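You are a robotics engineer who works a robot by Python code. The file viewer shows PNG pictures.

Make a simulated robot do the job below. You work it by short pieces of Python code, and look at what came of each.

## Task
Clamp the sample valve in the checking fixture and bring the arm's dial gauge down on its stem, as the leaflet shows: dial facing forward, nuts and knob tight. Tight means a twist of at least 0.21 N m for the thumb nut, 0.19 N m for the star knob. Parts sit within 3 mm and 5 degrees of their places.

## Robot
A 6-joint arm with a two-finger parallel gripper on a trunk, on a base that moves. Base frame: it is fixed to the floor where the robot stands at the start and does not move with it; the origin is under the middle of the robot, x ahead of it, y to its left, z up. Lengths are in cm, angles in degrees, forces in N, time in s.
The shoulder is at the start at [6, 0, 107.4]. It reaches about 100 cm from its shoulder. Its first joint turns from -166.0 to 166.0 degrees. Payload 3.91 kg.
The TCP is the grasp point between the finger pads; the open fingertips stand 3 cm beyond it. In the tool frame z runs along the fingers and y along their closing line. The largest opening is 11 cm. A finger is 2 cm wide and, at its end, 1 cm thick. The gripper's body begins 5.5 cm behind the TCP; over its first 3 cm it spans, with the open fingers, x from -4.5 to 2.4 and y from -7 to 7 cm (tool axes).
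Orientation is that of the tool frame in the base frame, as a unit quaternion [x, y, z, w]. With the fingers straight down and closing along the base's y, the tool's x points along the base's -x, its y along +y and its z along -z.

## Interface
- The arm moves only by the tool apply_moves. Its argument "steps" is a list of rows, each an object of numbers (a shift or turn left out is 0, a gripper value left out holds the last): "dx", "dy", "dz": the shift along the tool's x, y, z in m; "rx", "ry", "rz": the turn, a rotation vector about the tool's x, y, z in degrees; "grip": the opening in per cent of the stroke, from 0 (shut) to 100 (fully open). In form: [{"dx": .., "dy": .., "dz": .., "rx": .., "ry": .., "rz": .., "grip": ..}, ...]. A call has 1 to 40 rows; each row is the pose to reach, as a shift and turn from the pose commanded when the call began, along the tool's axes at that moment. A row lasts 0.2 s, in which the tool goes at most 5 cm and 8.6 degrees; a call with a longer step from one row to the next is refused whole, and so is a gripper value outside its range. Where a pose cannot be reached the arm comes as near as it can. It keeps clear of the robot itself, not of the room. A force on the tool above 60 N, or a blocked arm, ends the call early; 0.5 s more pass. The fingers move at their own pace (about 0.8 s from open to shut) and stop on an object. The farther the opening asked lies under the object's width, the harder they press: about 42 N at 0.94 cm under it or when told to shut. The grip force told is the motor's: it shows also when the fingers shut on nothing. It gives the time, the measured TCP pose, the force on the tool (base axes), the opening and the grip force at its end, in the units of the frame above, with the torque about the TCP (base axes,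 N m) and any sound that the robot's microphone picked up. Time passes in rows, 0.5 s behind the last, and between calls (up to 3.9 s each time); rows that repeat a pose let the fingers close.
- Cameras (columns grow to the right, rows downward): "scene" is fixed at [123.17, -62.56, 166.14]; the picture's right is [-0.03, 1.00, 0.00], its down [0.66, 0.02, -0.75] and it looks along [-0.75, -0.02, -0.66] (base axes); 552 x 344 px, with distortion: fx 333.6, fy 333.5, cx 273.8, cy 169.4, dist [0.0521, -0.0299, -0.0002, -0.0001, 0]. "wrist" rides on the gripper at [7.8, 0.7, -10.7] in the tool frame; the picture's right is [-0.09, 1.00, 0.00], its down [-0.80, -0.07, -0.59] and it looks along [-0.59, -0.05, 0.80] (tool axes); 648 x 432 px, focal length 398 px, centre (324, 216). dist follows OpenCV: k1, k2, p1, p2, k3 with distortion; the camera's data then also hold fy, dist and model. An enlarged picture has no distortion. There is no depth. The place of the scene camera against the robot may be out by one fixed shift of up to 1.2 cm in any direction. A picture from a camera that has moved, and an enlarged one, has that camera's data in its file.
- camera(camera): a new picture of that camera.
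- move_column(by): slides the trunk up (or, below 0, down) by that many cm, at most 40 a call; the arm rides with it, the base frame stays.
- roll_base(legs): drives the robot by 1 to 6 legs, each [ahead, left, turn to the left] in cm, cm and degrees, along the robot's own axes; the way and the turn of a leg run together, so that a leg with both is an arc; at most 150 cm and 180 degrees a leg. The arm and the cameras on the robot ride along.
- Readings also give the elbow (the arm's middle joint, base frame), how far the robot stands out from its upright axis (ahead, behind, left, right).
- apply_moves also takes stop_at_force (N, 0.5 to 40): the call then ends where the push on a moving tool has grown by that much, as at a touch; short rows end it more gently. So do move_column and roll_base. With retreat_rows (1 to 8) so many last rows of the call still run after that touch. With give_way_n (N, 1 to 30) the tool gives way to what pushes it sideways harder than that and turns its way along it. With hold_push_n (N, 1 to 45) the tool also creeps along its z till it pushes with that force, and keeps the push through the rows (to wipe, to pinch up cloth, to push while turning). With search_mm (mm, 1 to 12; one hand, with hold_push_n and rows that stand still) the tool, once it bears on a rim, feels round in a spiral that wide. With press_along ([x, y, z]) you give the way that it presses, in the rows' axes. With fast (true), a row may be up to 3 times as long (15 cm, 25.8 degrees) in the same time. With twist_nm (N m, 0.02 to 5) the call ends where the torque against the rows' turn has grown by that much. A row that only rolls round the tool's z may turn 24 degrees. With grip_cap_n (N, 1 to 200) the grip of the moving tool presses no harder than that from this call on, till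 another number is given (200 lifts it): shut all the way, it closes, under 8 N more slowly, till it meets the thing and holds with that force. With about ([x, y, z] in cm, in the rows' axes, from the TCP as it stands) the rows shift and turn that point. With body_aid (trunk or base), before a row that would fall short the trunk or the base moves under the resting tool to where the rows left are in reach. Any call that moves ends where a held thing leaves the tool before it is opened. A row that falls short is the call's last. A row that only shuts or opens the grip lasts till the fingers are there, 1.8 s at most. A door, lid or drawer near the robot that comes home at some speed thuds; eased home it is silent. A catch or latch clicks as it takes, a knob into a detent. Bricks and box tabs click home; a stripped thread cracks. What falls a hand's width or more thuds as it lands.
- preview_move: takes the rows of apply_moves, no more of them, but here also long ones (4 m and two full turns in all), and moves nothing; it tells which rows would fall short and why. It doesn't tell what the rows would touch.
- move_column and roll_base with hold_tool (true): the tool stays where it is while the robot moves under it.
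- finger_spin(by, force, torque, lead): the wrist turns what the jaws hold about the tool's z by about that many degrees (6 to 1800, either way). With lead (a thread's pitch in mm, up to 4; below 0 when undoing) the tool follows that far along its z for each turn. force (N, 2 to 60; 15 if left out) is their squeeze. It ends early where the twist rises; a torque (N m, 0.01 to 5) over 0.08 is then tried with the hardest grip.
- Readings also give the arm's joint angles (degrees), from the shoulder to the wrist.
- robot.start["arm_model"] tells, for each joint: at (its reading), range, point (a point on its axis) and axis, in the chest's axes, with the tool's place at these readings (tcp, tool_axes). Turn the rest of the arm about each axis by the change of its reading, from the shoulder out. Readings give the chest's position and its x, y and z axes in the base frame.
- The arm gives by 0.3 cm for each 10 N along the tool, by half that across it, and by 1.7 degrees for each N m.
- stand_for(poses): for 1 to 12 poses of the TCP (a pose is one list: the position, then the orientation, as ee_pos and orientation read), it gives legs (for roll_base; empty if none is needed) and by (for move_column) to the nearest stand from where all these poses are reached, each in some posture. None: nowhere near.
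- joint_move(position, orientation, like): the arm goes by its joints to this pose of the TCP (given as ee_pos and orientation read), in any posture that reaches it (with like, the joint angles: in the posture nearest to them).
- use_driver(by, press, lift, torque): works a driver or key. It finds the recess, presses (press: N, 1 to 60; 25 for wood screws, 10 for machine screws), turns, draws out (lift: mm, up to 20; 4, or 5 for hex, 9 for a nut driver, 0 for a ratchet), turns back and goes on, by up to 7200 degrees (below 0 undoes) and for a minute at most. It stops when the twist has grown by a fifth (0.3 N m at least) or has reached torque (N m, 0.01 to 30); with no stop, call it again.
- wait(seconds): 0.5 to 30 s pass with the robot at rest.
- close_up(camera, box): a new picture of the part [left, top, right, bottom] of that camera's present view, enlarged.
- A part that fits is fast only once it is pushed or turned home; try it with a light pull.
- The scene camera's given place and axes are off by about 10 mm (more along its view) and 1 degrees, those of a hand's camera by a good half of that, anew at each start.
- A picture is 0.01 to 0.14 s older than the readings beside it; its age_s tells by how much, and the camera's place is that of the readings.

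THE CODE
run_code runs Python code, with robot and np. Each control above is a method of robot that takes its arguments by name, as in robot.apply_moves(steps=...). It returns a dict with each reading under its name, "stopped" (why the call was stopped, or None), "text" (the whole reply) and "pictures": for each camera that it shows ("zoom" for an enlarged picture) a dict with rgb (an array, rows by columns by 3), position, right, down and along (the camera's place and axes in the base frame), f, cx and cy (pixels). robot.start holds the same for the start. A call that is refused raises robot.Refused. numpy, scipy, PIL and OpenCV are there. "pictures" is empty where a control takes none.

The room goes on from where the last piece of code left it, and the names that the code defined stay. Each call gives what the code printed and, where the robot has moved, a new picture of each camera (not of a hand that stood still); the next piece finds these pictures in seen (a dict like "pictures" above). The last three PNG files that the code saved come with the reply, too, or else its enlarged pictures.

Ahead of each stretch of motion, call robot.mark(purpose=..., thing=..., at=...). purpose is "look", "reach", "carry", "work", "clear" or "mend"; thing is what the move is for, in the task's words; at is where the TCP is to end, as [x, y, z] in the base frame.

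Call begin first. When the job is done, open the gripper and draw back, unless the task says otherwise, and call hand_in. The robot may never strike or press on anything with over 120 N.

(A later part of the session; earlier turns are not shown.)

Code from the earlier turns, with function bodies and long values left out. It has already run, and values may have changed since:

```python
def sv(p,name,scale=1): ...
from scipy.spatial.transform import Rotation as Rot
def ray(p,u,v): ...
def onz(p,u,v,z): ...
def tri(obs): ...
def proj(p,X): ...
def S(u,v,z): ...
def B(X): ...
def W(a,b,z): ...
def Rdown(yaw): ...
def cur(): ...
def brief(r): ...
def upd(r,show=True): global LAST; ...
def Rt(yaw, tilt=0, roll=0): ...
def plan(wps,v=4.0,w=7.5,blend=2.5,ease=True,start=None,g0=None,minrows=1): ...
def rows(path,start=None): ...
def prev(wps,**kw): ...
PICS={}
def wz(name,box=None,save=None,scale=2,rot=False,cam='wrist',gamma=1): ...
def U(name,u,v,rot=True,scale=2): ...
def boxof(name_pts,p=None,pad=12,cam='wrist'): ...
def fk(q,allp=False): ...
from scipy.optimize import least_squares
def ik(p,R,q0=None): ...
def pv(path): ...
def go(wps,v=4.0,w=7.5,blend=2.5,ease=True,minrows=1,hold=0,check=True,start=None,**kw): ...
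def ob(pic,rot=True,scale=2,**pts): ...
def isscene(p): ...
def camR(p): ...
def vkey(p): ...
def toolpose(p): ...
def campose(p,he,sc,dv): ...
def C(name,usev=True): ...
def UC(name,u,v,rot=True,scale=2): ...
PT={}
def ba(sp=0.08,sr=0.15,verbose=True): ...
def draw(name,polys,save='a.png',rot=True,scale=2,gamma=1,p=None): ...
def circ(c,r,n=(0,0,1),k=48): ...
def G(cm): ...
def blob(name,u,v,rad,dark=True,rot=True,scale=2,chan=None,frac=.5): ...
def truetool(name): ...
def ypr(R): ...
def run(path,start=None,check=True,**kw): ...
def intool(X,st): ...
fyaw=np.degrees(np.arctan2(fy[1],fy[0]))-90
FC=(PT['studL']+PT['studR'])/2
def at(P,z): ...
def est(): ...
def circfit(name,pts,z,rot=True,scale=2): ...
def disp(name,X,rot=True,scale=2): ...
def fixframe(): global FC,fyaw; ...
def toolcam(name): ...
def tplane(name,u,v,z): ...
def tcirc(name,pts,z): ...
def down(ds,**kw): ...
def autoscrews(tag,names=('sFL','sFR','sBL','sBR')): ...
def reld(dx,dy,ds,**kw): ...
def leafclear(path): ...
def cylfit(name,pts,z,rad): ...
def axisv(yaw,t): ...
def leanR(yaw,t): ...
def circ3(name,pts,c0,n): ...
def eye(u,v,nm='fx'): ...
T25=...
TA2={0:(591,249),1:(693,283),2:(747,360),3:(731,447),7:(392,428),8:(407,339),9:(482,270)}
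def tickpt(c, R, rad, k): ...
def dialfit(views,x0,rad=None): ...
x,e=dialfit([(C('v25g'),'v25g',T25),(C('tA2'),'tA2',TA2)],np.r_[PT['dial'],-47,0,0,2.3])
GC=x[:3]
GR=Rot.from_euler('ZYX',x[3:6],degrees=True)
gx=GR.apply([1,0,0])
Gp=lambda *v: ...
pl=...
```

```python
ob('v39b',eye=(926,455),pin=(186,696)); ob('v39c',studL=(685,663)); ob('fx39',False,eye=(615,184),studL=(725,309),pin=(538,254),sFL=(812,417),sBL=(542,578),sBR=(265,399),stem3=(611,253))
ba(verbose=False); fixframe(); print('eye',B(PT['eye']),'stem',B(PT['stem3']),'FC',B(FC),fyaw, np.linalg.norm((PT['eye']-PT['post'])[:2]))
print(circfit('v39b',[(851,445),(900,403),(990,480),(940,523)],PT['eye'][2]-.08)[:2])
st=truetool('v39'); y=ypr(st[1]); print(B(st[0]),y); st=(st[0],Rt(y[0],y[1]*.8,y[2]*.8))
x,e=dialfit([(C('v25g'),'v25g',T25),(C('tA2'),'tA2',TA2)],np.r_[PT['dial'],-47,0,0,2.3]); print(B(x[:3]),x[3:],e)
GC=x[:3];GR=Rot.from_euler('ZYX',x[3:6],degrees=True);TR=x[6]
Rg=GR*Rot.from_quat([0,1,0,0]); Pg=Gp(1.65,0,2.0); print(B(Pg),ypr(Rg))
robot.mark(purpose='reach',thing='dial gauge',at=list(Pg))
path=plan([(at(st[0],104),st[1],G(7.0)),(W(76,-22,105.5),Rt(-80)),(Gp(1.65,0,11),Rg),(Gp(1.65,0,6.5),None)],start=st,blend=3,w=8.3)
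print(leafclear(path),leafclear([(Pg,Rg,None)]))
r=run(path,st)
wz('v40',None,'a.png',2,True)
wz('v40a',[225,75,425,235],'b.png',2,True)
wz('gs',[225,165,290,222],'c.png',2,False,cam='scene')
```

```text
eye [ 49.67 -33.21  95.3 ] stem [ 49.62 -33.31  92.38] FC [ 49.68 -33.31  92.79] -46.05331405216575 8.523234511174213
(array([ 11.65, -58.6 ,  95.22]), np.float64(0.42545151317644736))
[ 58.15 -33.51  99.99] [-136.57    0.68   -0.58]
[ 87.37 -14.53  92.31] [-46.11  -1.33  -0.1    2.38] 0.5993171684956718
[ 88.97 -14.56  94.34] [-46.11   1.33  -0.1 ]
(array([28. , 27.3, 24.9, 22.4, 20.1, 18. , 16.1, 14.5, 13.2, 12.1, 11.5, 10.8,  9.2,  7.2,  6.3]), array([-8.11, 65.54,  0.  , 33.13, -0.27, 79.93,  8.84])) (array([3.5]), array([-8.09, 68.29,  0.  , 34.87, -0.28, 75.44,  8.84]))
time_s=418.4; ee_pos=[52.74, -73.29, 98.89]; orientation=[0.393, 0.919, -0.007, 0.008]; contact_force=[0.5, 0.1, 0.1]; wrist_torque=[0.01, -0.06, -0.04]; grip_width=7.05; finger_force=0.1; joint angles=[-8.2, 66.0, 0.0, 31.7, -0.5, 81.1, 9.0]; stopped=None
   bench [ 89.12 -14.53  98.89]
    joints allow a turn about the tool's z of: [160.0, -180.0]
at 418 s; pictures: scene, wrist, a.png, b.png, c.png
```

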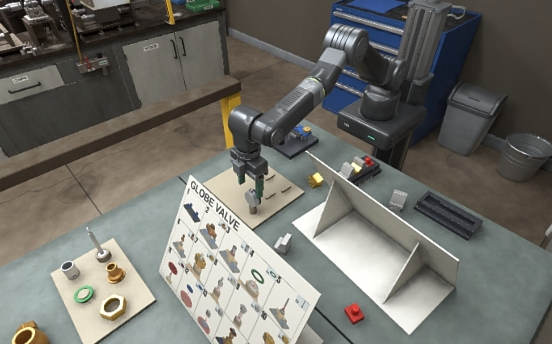

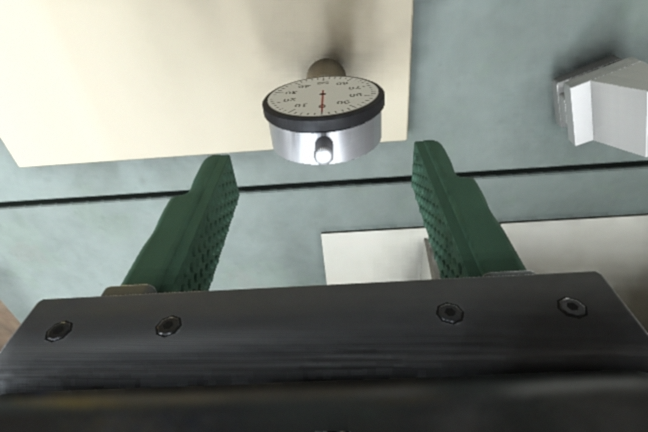

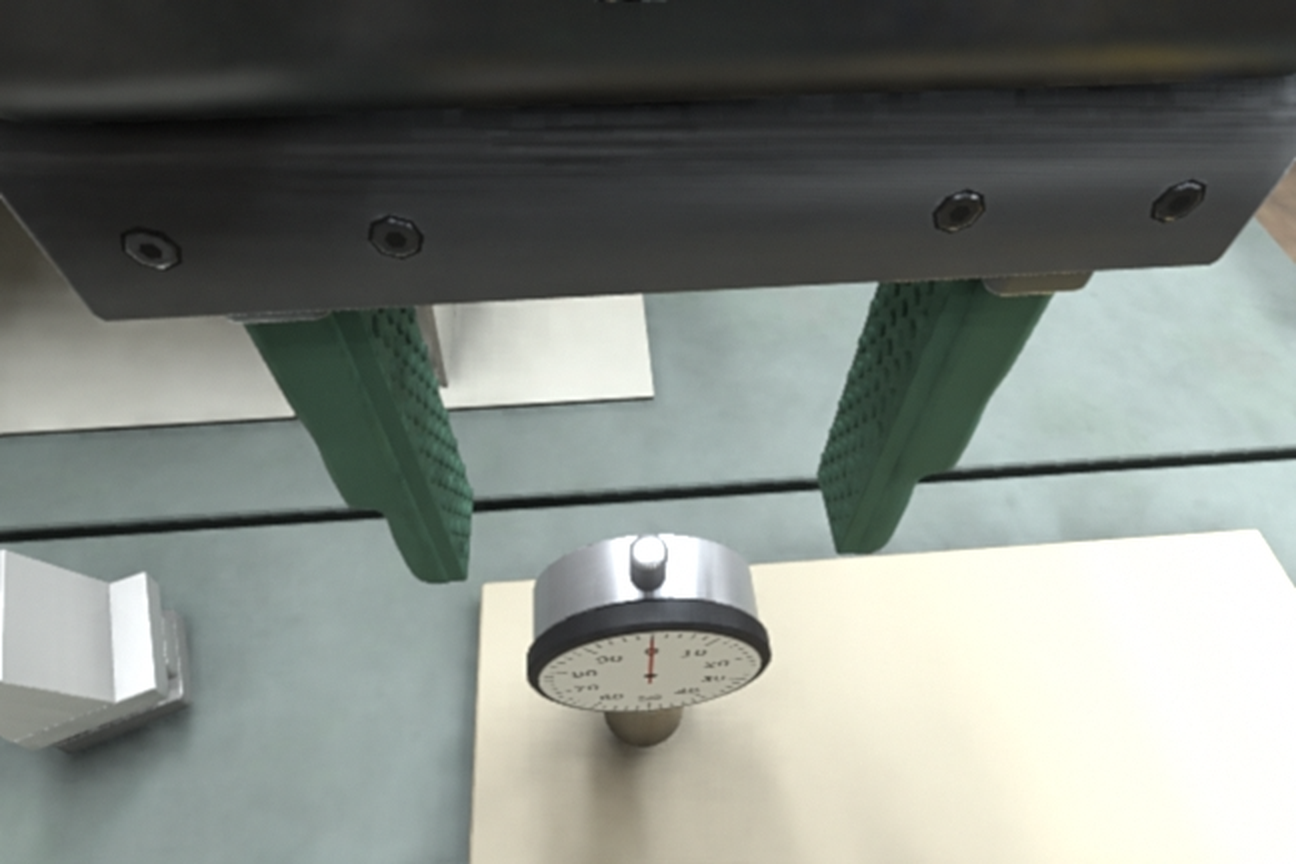

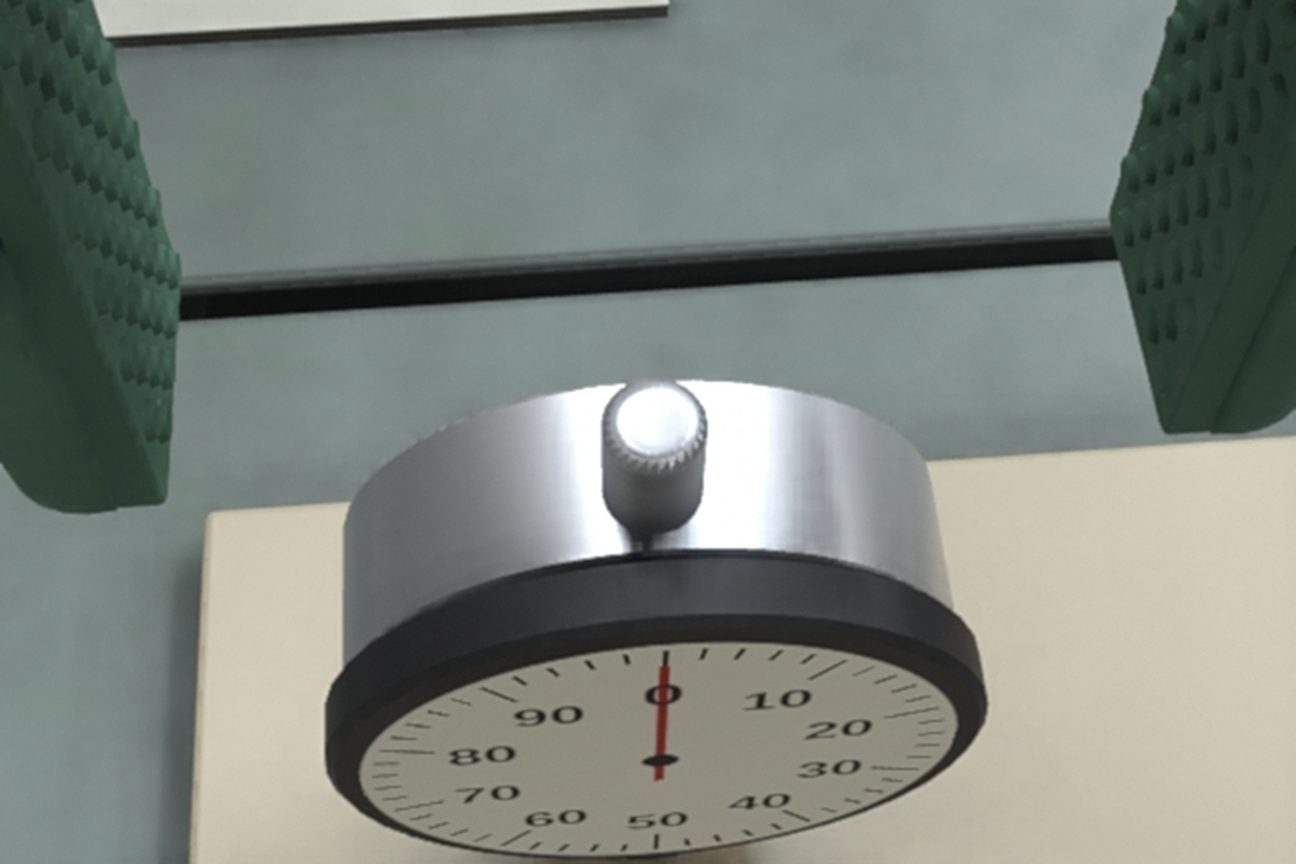

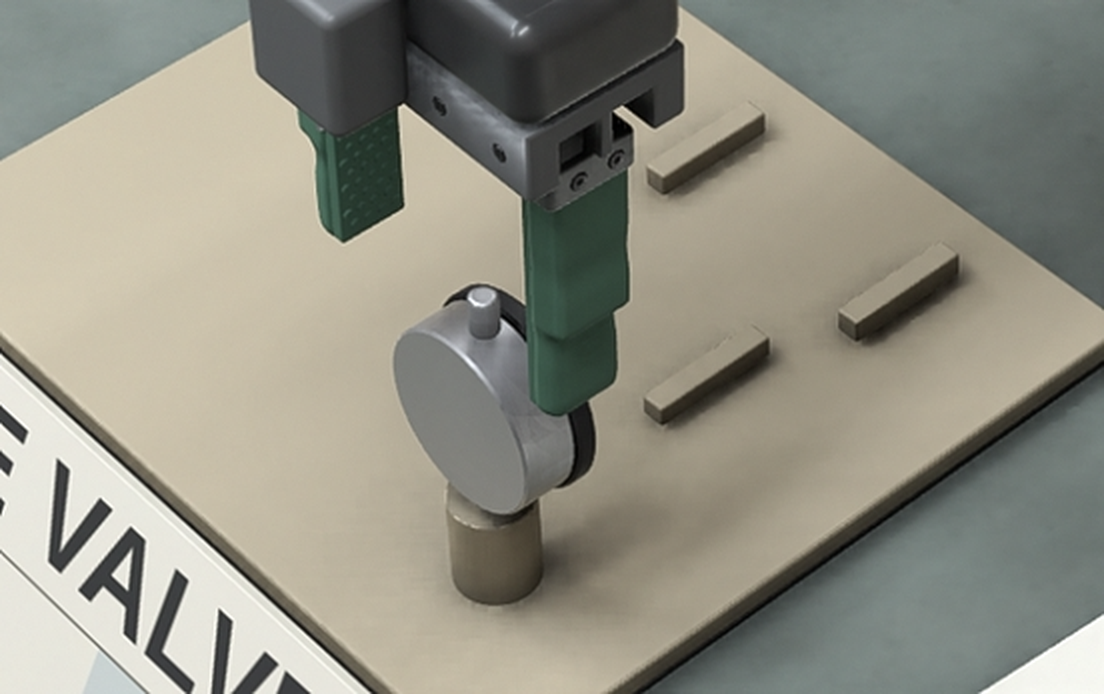

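```python
ob('v40a',gtop=(657,418),dial=(659,761)); PICS['gs40']=PICS['gs']; ob('gs40',False,gtop=(483,296)); ob('v25g',dial=(693,570))
ba(verbose=False); st=truetool('v40'); print(B(st[0]),ypr(st[1]),B(PT['gtop']),B(PT['dial']))
T40={0:(666,651),1:(845,660),2:(937,707),4:(811,821),5:(657,849),6:(501,846),7:(393,811),8:(378,749),9:(480,687)}
x,e=dialfit([(C('v25g'),'v25g',T25),(C('tA2'),'tA2',TA2),(C('v40a'),'v40a',T40)],np.r_[PT['dial'],-47,0,0,2.3]); print(B(x[:3]),x[3:],e)
GC=x[:3];GR=Rot.from_euler('ZYX',x[3:6],degrees=True);TR=x[6]; GT=GR.inv().apply(PT['gtop']-GC); print(GT)
xt,e=dialfit([(toolcam('v40a'),'v40a',T40)],[1.65,0,6.5,180,0,180,TR],TR); print('in tool',xt,e)
Rg=GR*Rot.from_quat([0,1,0,0]); Pg=Gp(1.65,0,2.0); print(B(Pg),ypr(Rg),intool(Pg,st))
path=plan([(Gp(1.65,0,4.5),Rg),(Pg,Rg)],v=2.0,start=st)
robot.mark(purpose='reach',thing='dial gauge',at=list(Pg))
r=run(path,st)
wz('v41a',[215,95,435,255],'a.png',2,True)
wz('gs',[225,165,290,222],'c.png',2,False,cam='scene')
```

```text
[ 89.12 -14.63  99.06] [-46.17   1.08  -0.38] [ 88.61 -14.56  95.95] [ 87.38 -14.51  92.31]
[ 87.39 -14.52  92.3 ] [-46.09  -1.31  -0.07   2.39] 0.629097373366814
[ 1.3  -0.03  3.63]
in tool [  1.89   0.13   6.64 179.98   0.2  180.31   2.39] 0.4857664643314126
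[ 88.99 -14.55  94.34] [-46.09   1.31  -0.07] [0.22 0.11 4.72]
time_s=419.5; ee_pos=[52.65, -73.06, 94.08]; orientation=[0.392, 0.92, -0.005, 0.01]; contact_force=[0.7, -0.2, 0.1]; wrist_torque=[-0.02, -0.04, 0.01]; grip_width=7.05; finger_force=0.1; joint angles=[-8.3, 68.2, 0.0, 35.4, -0.2, 75.1, 9.1]; stopped=None
   bench [ 88.89 -14.43  94.08]
    joints allow a turn about the tool's z of: [160.0, -180.0]
at 420 s; pictures: scene, wrist, a.png, c.png
```

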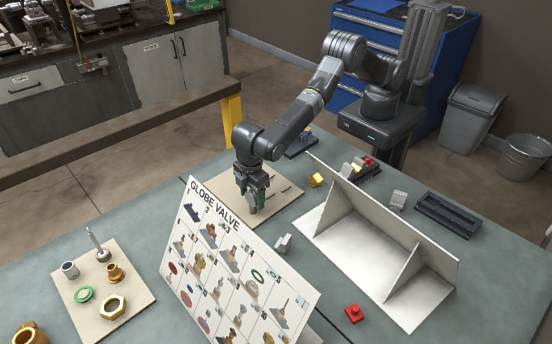

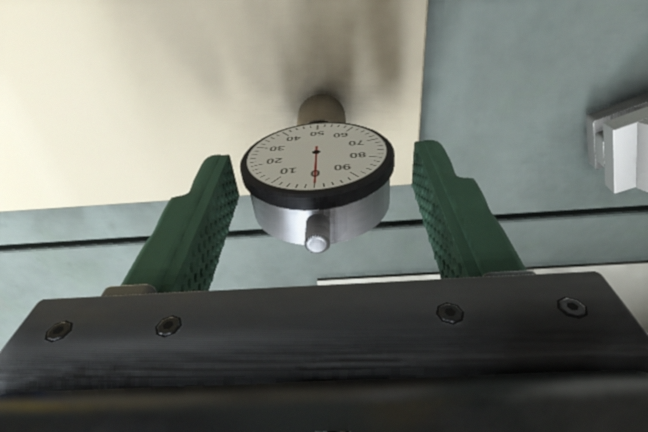

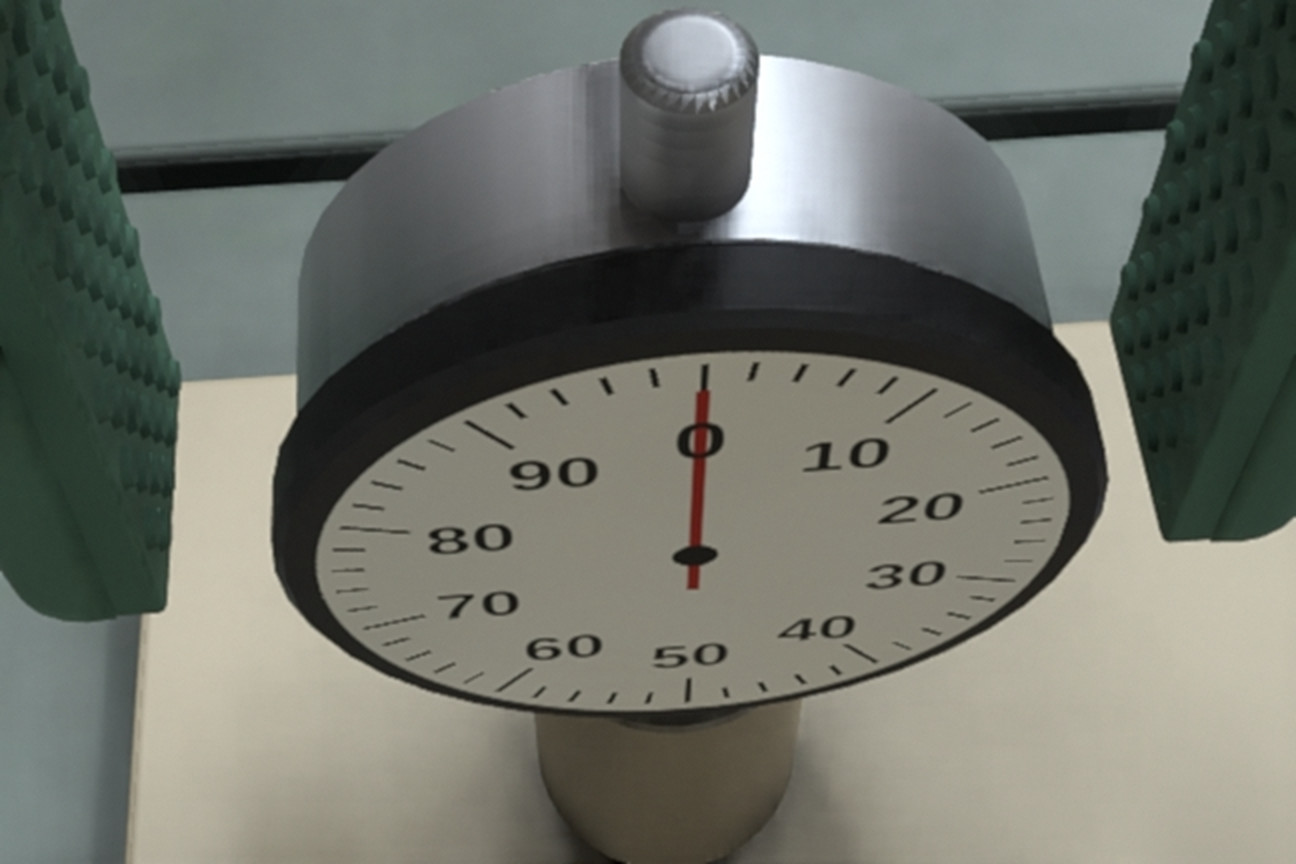

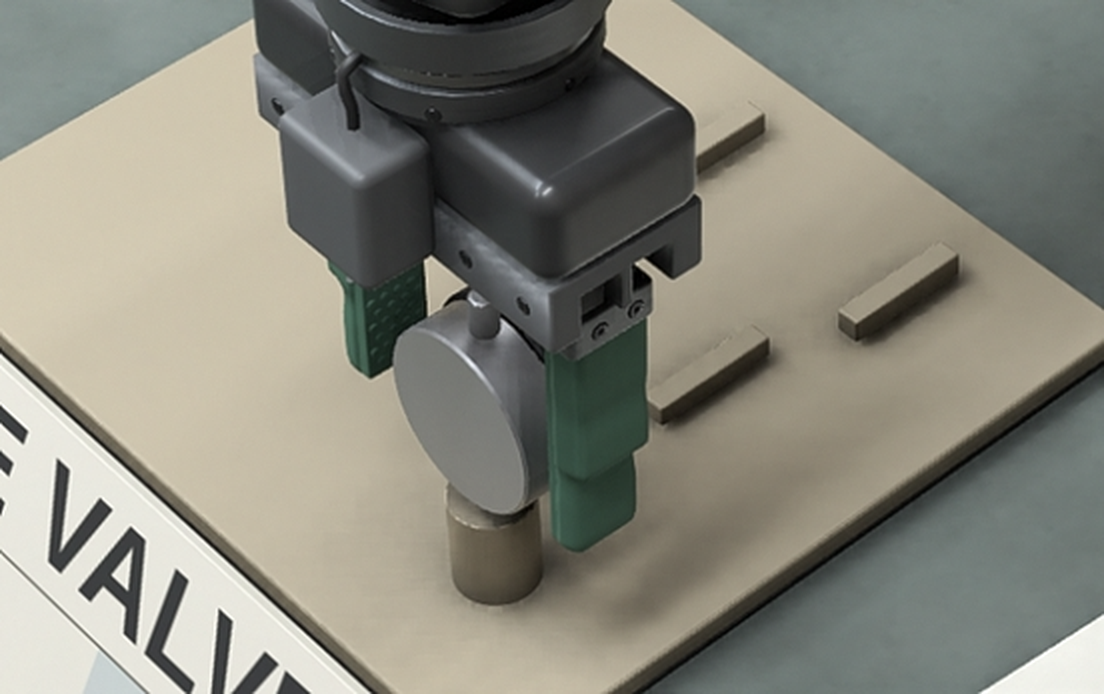

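```python
T41={0:(705,364),1:(937,388),2:(1049,477),3:(1017,581),4:(879,662),5:(687,701),6:(500,691),7:(364,628),8:(340,527),9:(465,421)}
xt,e=dialfit([(toolcam('v41a'),'v41a',T41)],[1.65,0,2,180,0,180,TR],TR); print('in tool',xt,e)
Rgt=Rot.from_euler('ZYX',xt[3:6],degrees=True); mid=xt[:3]+Rgt.apply([1.65,0,0]); print('case middle',mid,'pin',xt[:3]+Rgt.apply(GT),tplane('v41a',691,48,(xt[:3]+Rgt.apply(GT))[2]))
dx=float(np.clip(mid[0],-.3,.3)); dy=float(np.clip(mid[1],-.3,.3))
robot.mark(purpose='reach',thing='dial gauge',at=list(Pg))
r=upd(robot.apply_moves(steps=[dict(dx=dx/100,dy=dy/100,grip=G(6.2)),dict(dx=dx/100,dy=dy/100,grip=0)],grip_cap_n=30))
wz('v42a',[215,95,435,255],'a.png',2,True)
wz('gs',[225,165,290,222],'c.png',2,False,cam='scene')
```

```text
in tool [  1.5   -0.1    1.78 179.98   0.13 179.94   2.39] 0.25849805349394617
case middle [-0.15 -0.1   1.78] pin [ 0.21 -0.12 -1.85] [ 0.18 -0.11 -1.85]
time_s=421.5; ee_pos=[52.77, -73.05, 94.13]; orientation=[0.393, 0.92, -0.007, 0.012]; contact_force=[-0.3, -1.4, 0.8]; wrist_torque=[-0.03, 0.01, 0.0]; grip_width=5.49; finger_force=24.4; joint angles=[-8.2, 68.2, 0.0, 35.2, -0.4, 74.9, 9.1]; stopped=None
   bench [ 88.97 -14.34  94.13]
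    joints allow a turn about the tool's z of: [160.0, -180.0]
at 422 s; pictures: scene, wrist, a.png, c.png
```

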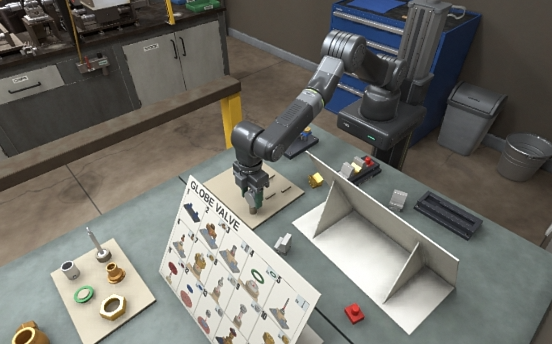

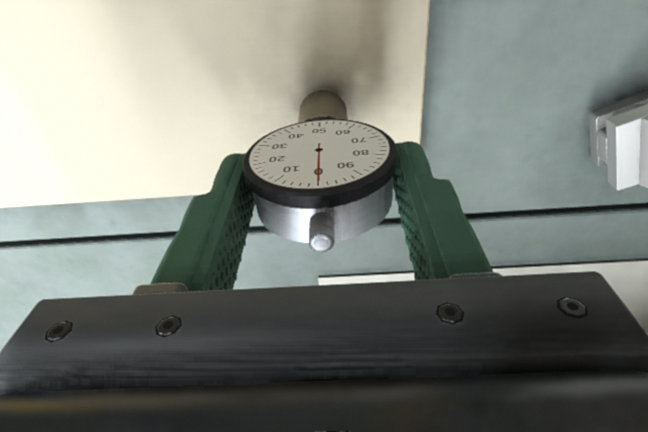

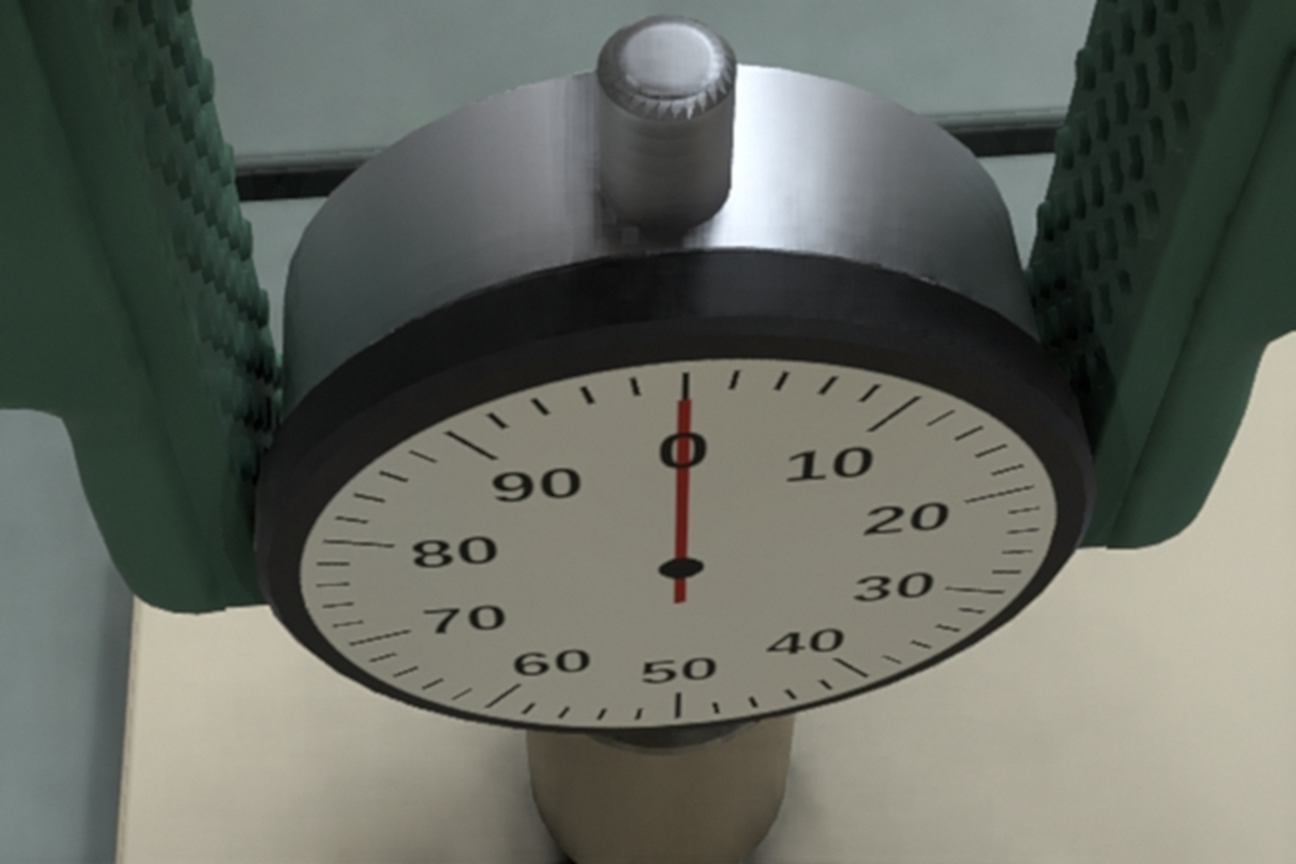

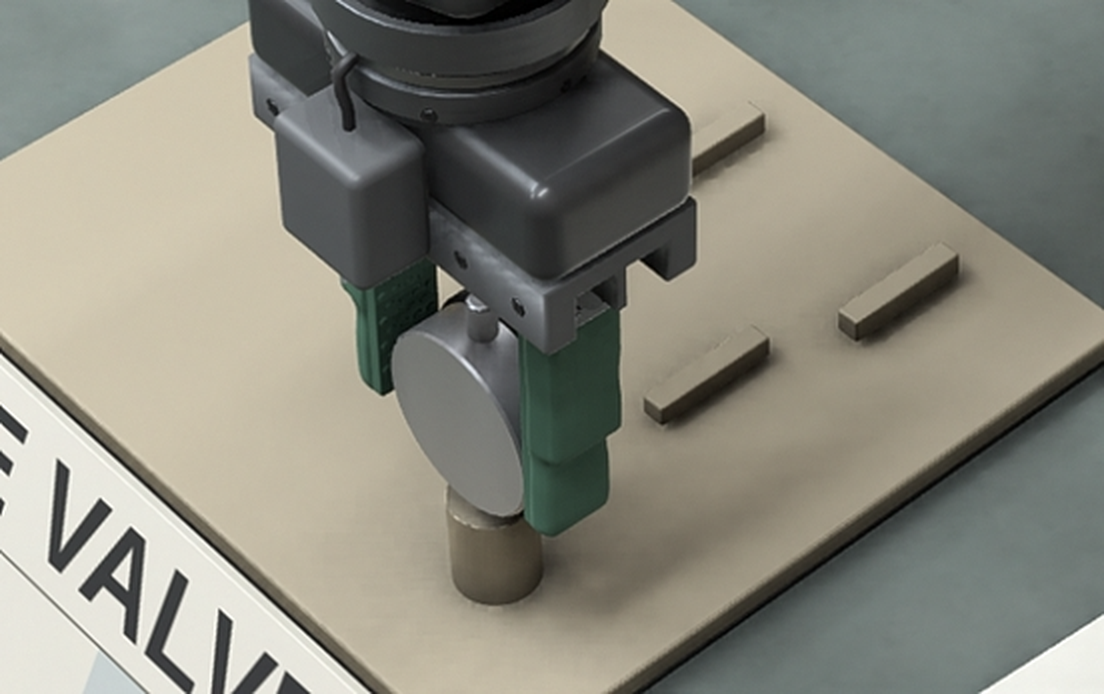

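```python
T42={0:(686,373),1:(920,397),2:(1033,487),3:(1004,592),4:(868,676),5:(677,717),6:(488,707),7:(350,643),8:(323,540),9:(446,432)}
xt,e=dialfit([(toolcam('v42a'),'v42a',T42)],xt,TR); print('in tool',xt,e)
Rgt=Rot.from_euler('ZYX',xt[3:6],degrees=True); tip=xt[:3]+Rgt.apply([1.3,0,-6.0]); print('tip',tip)
st=est(); y=ypr(st[1]); print(B(st[0]),y); st=(st[0],Rot.concatenate([st[1],Rg]).mean())
Rp=Rot.from_euler('z',fyaw,degrees=True)*Rgt.inv(); print(ypr(Rp)); Pp=PT['eye']-Rp.apply(tip); print(B(Pp))
robot.mark(purpose='carry',thing='dial gauge',at=list(at(Pp,100.1)))
up=st[1].apply([0,0,-1])
path=plan([(st[0]+4.5*up,st[1])],v=1.6,start=st,ease=False)
path=[(st[0]+d*up,st[1],None) for d in (0.6,1.8,3.3)]
path+=plan([(st[0]+6*up,st[1]),(W(72,-20,105),Rp),(W(53,-26,106),None),(at(Pp,106),None),(at(Pp,104.0),None)],start=(st[0]+3.3*up,st[1]),blend=3)
print(leafclear(path)[0])
r=run(path,st)
wz('v43',None,'a.png',2,True)
wz('v43a',[215,95,435,255],'b.png',2,True)
wz('fx',[250,92,340,150],'c.png',2,False,cam='scene')
```

```text
in tool [  1.57   0.01   1.8  179.83  -0.69 179.67   2.39] 0.31946383315226357
tip [ 0.35 -0.02  7.82]
[ 88.96 -14.46  94.14] [-46.2    1.57  -0.23]
[-46.23   0.69   0.34]
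[ 49.92 -33.24 103.13]
[ 3.6  4.2  5.3  6.6  8.1  8.7  9.1 10.7 13.1 15.7 18.7 21.9 25.1 28.2 30.9 33.4 34.4 34.1]
time_s=426.2; ee_pos=[11.77, -59.16, 103.91]; orientation=[0.391, 0.92, 0.001, 0.008]; contact_force=[-0.2, 0.1, -1.6]; wrist_torque=[-0.03, -0.01, -0.04]; grip_width=5.49; finger_force=25.3; joint angles=[14.6, 20.3, 0.0, 105.2, 0.9, 53.8, -14.4]; stopped=None
   bench [ 50.16 -33.51 103.91]
    joints allow a turn about the tool's z of: [180.0, -150.0]
at 426 s; pictures: scene, wrist, a.png, b.png, c.png
```

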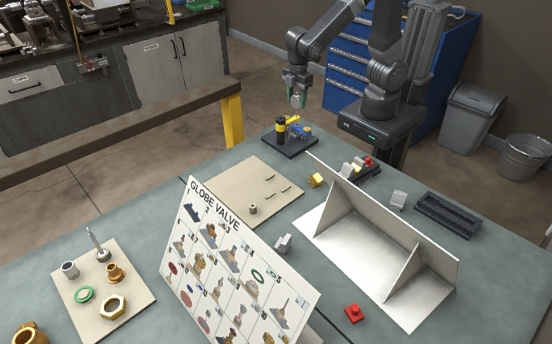

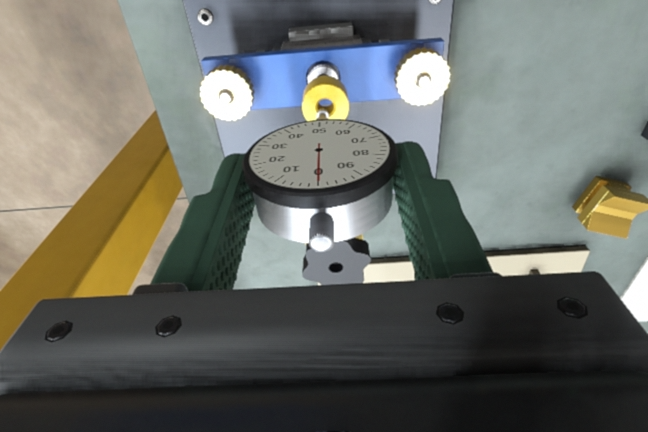

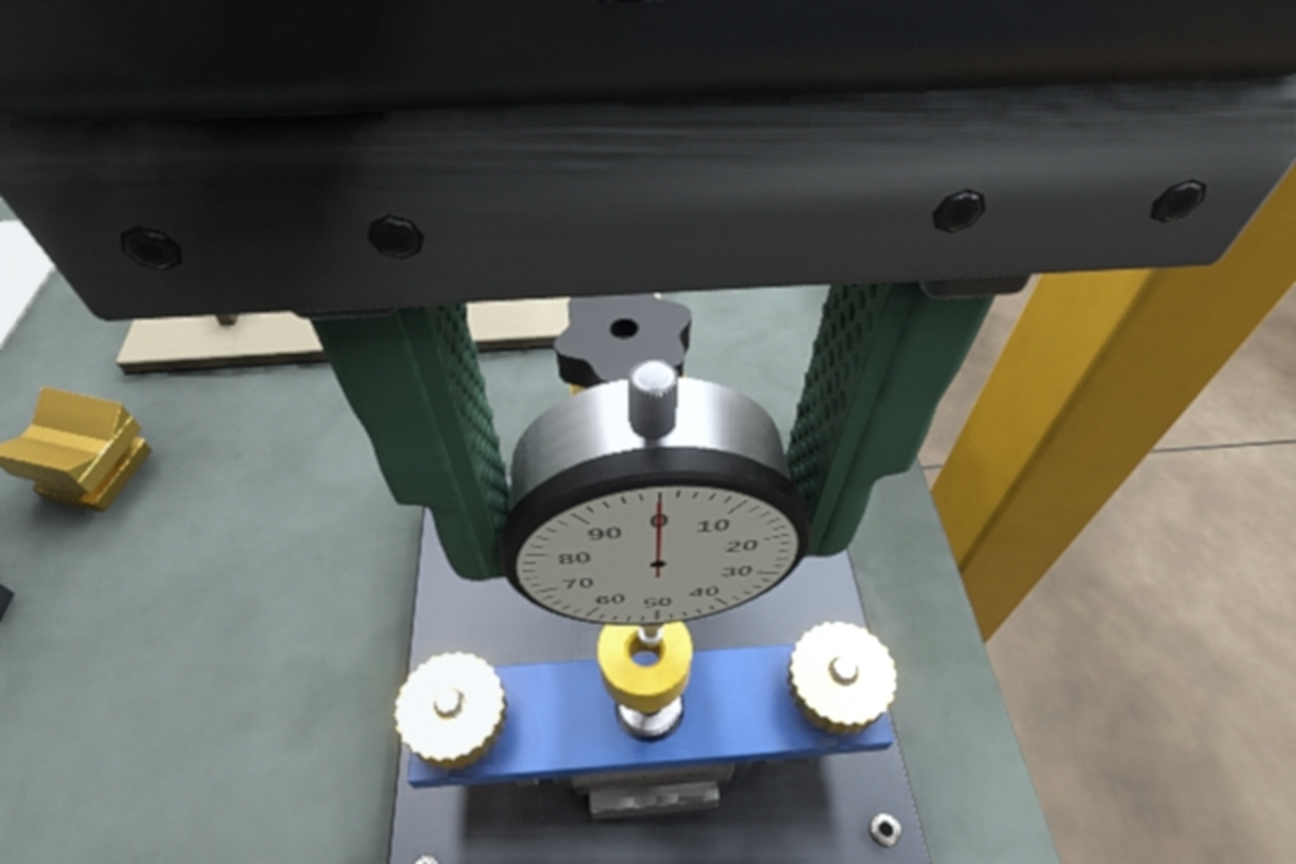

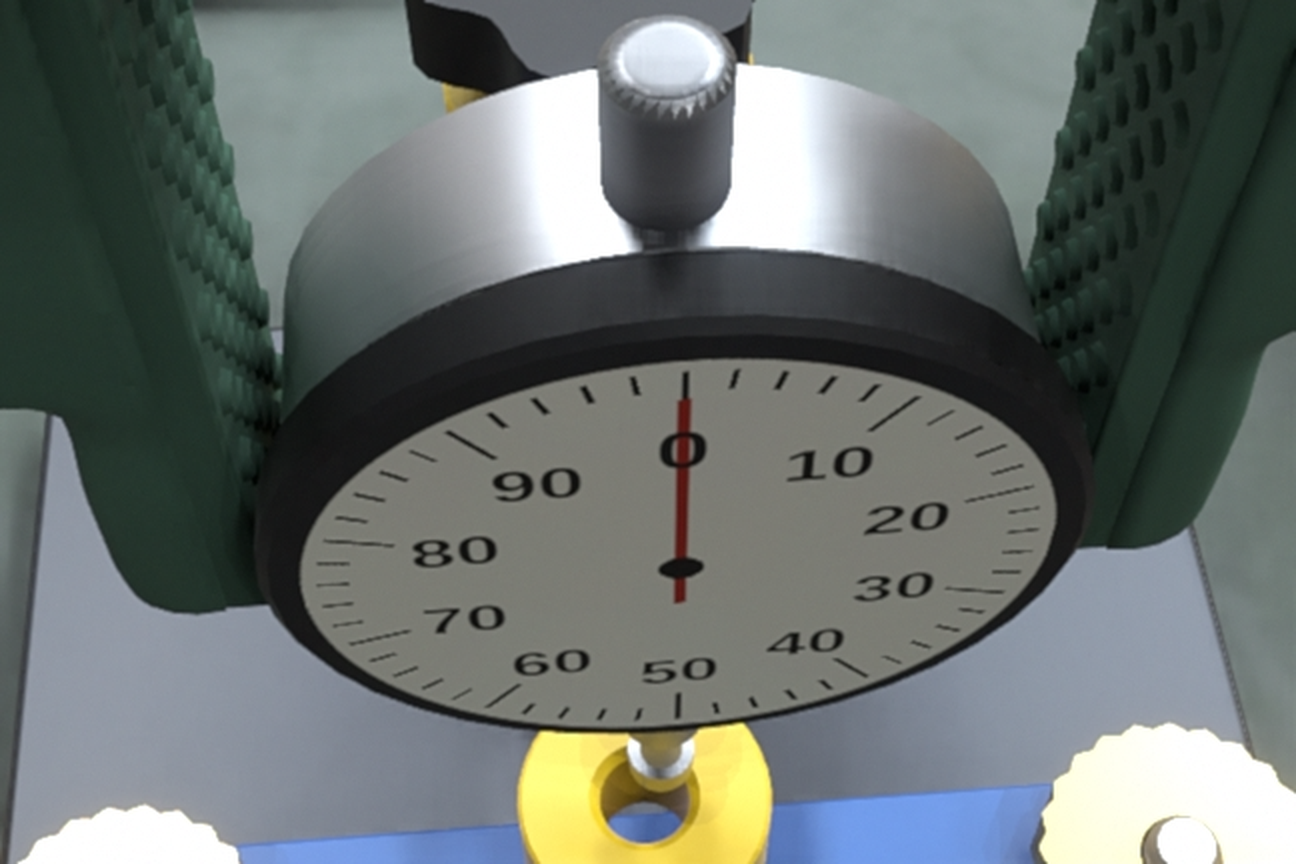

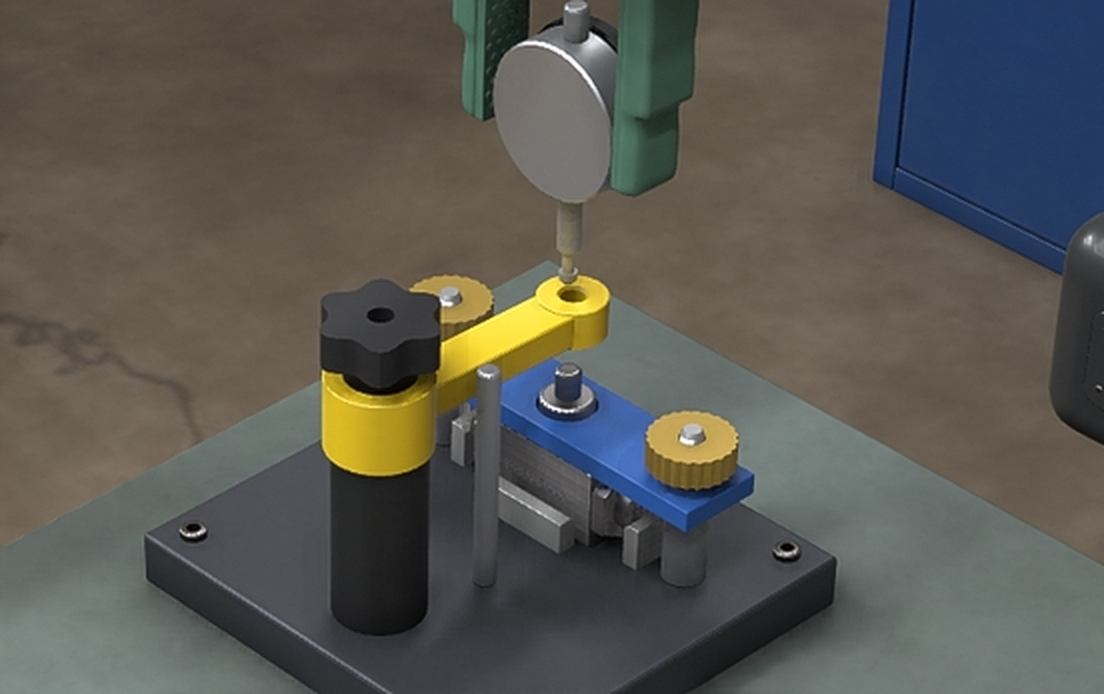

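```python
autoscrews('v43',('sFR',)); wz('v43b',[270,60,378,132],'a.png',2,True); wz('v43c',[190,50,298,130],'b.png',2,True); wz('v43d',[370,40,478,112],'c.png',2,True); PICS['fx43']=PICS['fx']
```

```text
sFR [652. 655.] ((648.1, 654.8), array([ 89.31, 109.36])) expected size 88
at 426 s; pictures: a.png, b.png, c.png
```

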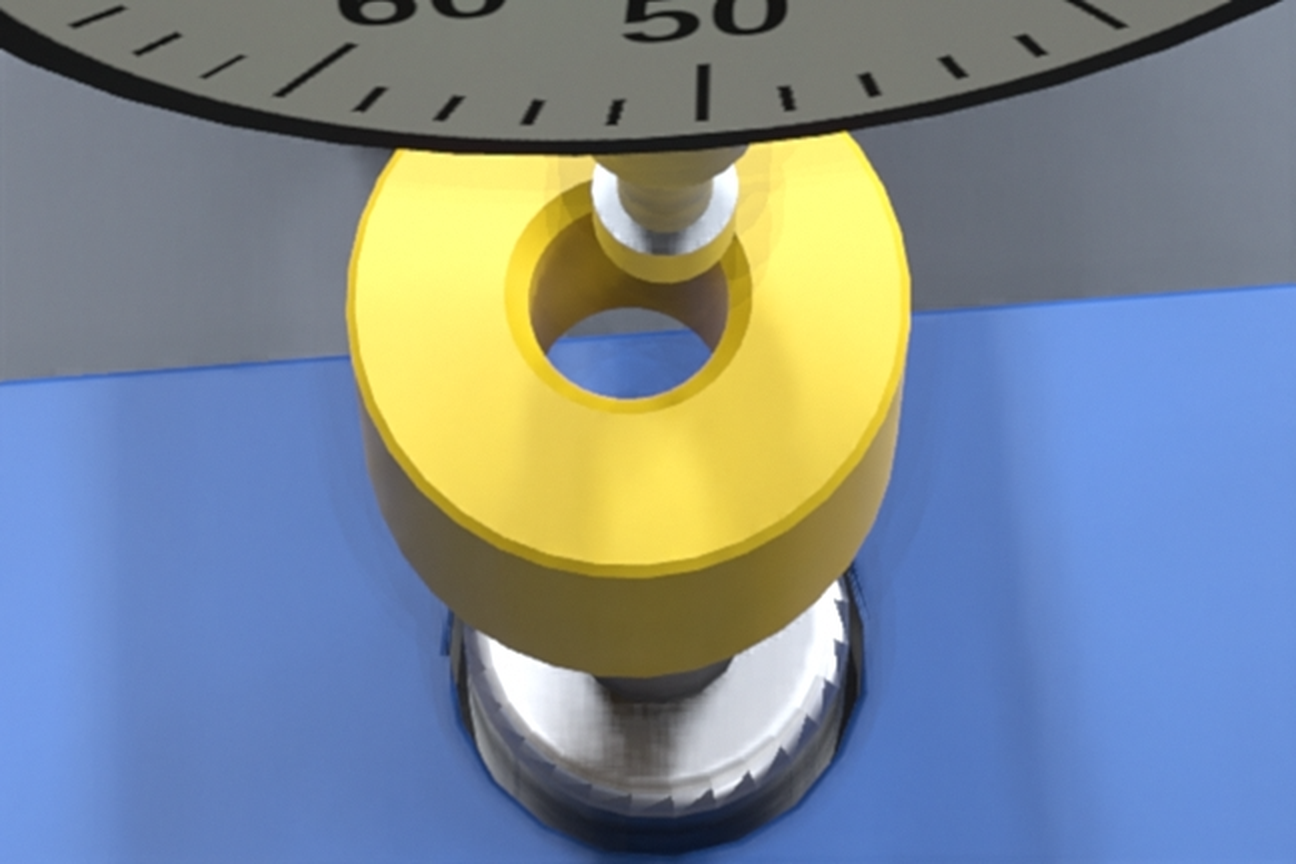

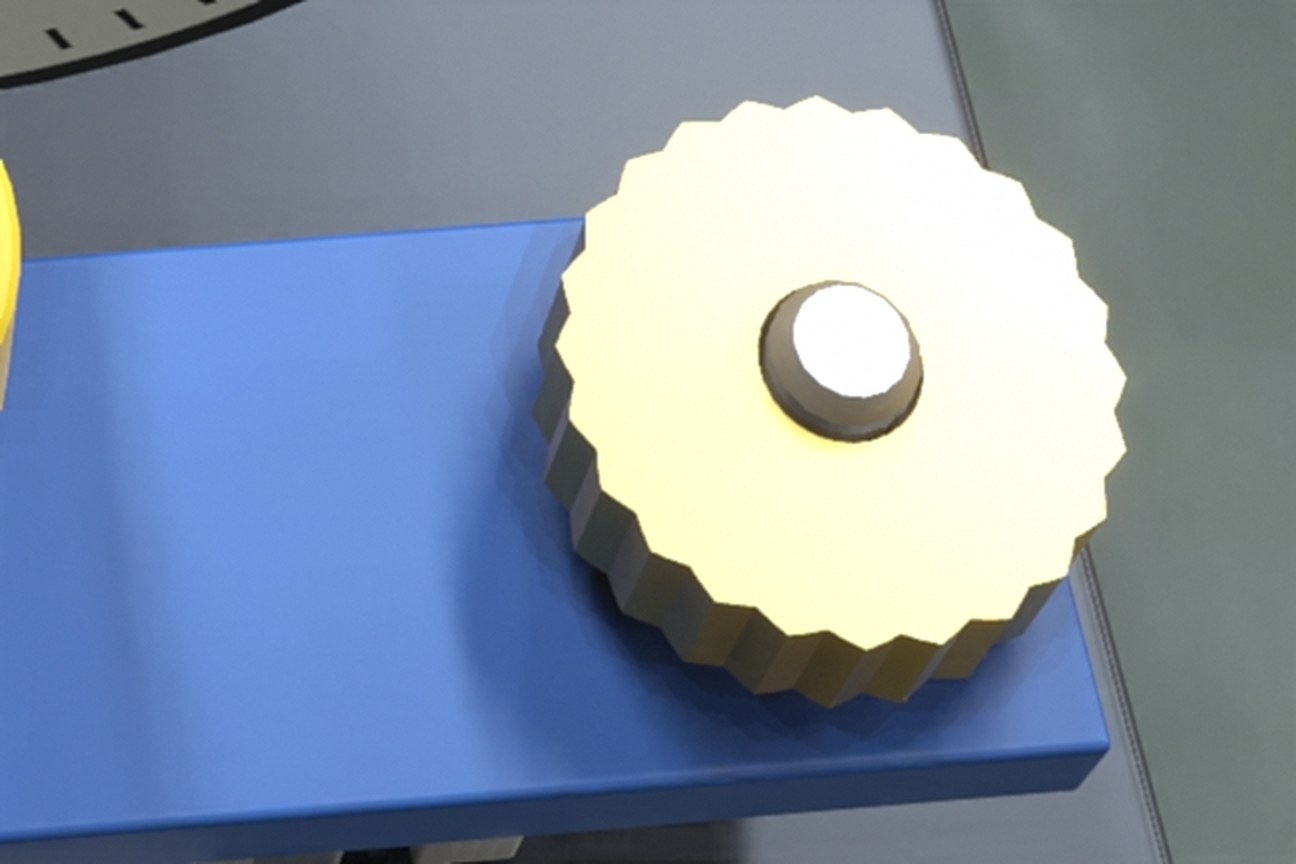

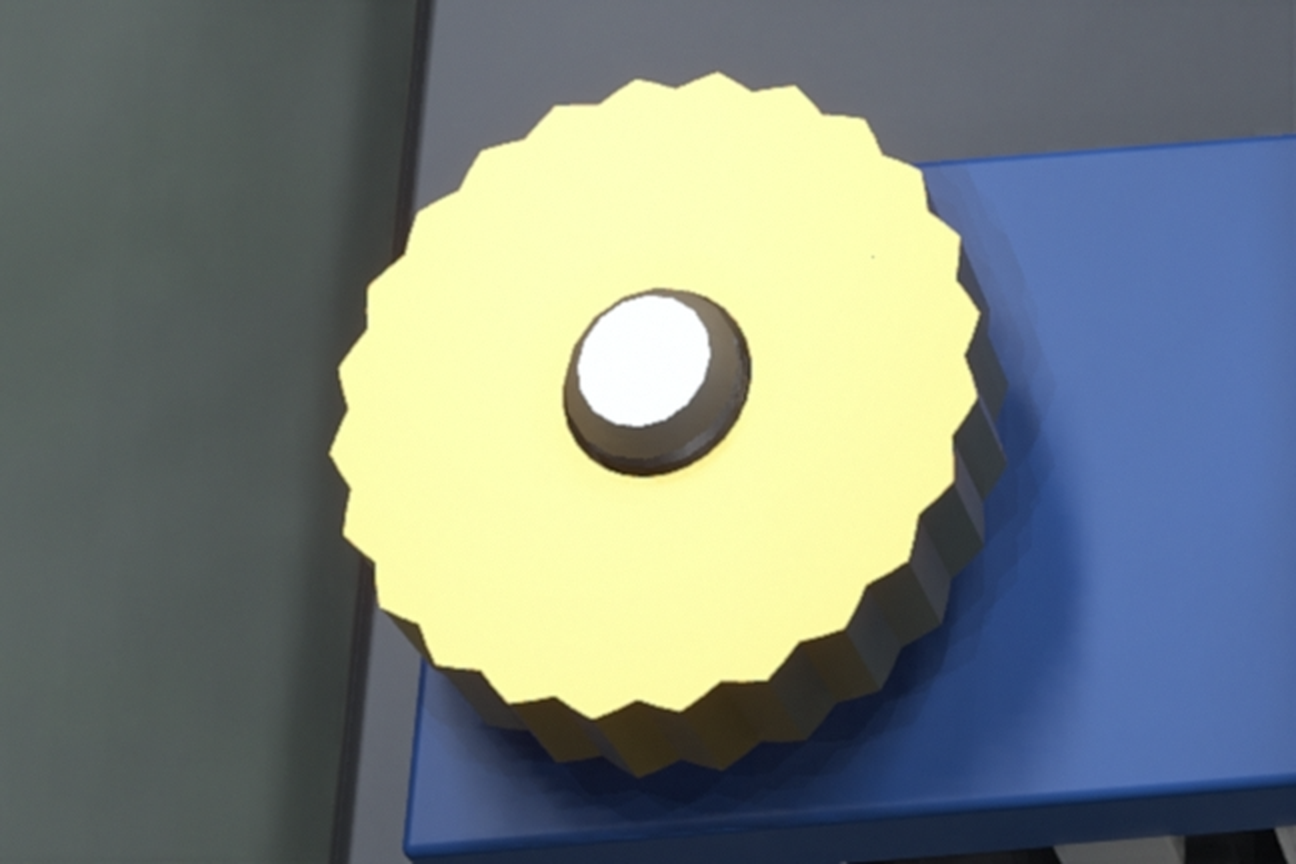

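```python
ob('v43c',studR=(852,341)); ob('v43d',studL=(644,361)); ob('v43b',eye=(628.5,293),gtip=(665,187)); ob('v43a',gtop2=(668,55)); ob('v43',knobtop=(624,328))
ob('fx43',False,eye=(573,294),gtip=(568.5,271),gtop2=(577,6),knobtop=(380,315),studL=(693,431),studR=(450,293),sFL=(787,548),sBR=(192,528),pin=(489,371))
ba(verbose=False); fixframe(); st=truetool('v43'); print(B(st[0]),ypr(st[1]))
for n in ('eye','gtip','gtop2','knobtop','stem3'): print(n,B(PT[n]),intool(PT[n],st))
d=PT['gtop2']-PT['gtip']; print('lean',np.degrees(B(d)[:2]/d[2]))
Rw=st[1]*Rgt; print('gauge ypr',Rw.as_euler('ZYX',degrees=True),'model tip',xt[:3]+Rgt.apply([1.3,0,-5.6]),'model pin',xt[:3]+Rgt.apply(GT))
```

```text
[ 50.08 -33.43 103.85] [-46.08   0.73   0.5 ]
eye [ 49.68 -33.21  95.33] [0.52 0.14 8.52]
gtip [ 49.76 -33.37  96.2 ] [ 0.42 -0.01  7.65]
gtop2 [ 49.83 -33.42 105.71] [ 0.23  0.02 -1.86]
knobtop [ 58.15 -33.5   98.24] [-7.99  0.04  5.71]
stem3 [ 49.62 -33.32  92.39] [ 0.61  0.   11.45]
lean [ 0.38 -0.28]
gauge ypr [-45.9   -0.04   0.16] model tip [ 0.34 -0.02  7.42] model pin [ 0.23  0.   -1.81]
at 426 s; pictures: none, as the robot has not moved
```

```python
P0=st[0]+st[1].apply([0.12,0.155,0])
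ds=[0.05,0.25,0.5,0.8,1.15,1.45,1.7,1.95,2.25,2.6,2.9,3.15,3.3,3.45,3.6,3.75,3.9,4.05,4.2]
robot.mark(purpose='carry',thing='dial gauge',at=list(P0-[0,0,3.55]))
r=run([(P0-[0,0,d],st[1],None) for d in ds],st,stop_at_force=6)
wz('v44',None,'a.png',2,True)
wz('v44a',[215,75,435,255],'b.png',2,True)
wz('fx',[250,92,340,150],'c.png',2,False,cam='scene')
```

```text
time_s=429.9; ee_pos=[11.8, -58.69, 100.42]; orientation=[0.391, 0.92, 0.001, 0.008]; contact_force=[0.5, -0.6, -0.9]; wrist_torque=[-0.06, 0.04, -0.04]; grip_width=5.49; finger_force=25.0; joint angles=[14.2, 23.8, 0.0, 107.8, 0.8, 47.6, -14.1]; stopped=stopped in row 16: the force on the tool changed by as much as was asked; the commanded pose now lies on the row's line, as far along as the tool got
   bench [ 49.84 -33.16 100.42]
    joints allow a turn about the tool's z of: [180.0, -150.0] | stopped in row 16: the force on the tool changed by as much as was asked; the commanded pose now lies on the row's line, as far along as the tool got
at 430 s; pictures: scene, wrist, a.png, b.png, c.png
```

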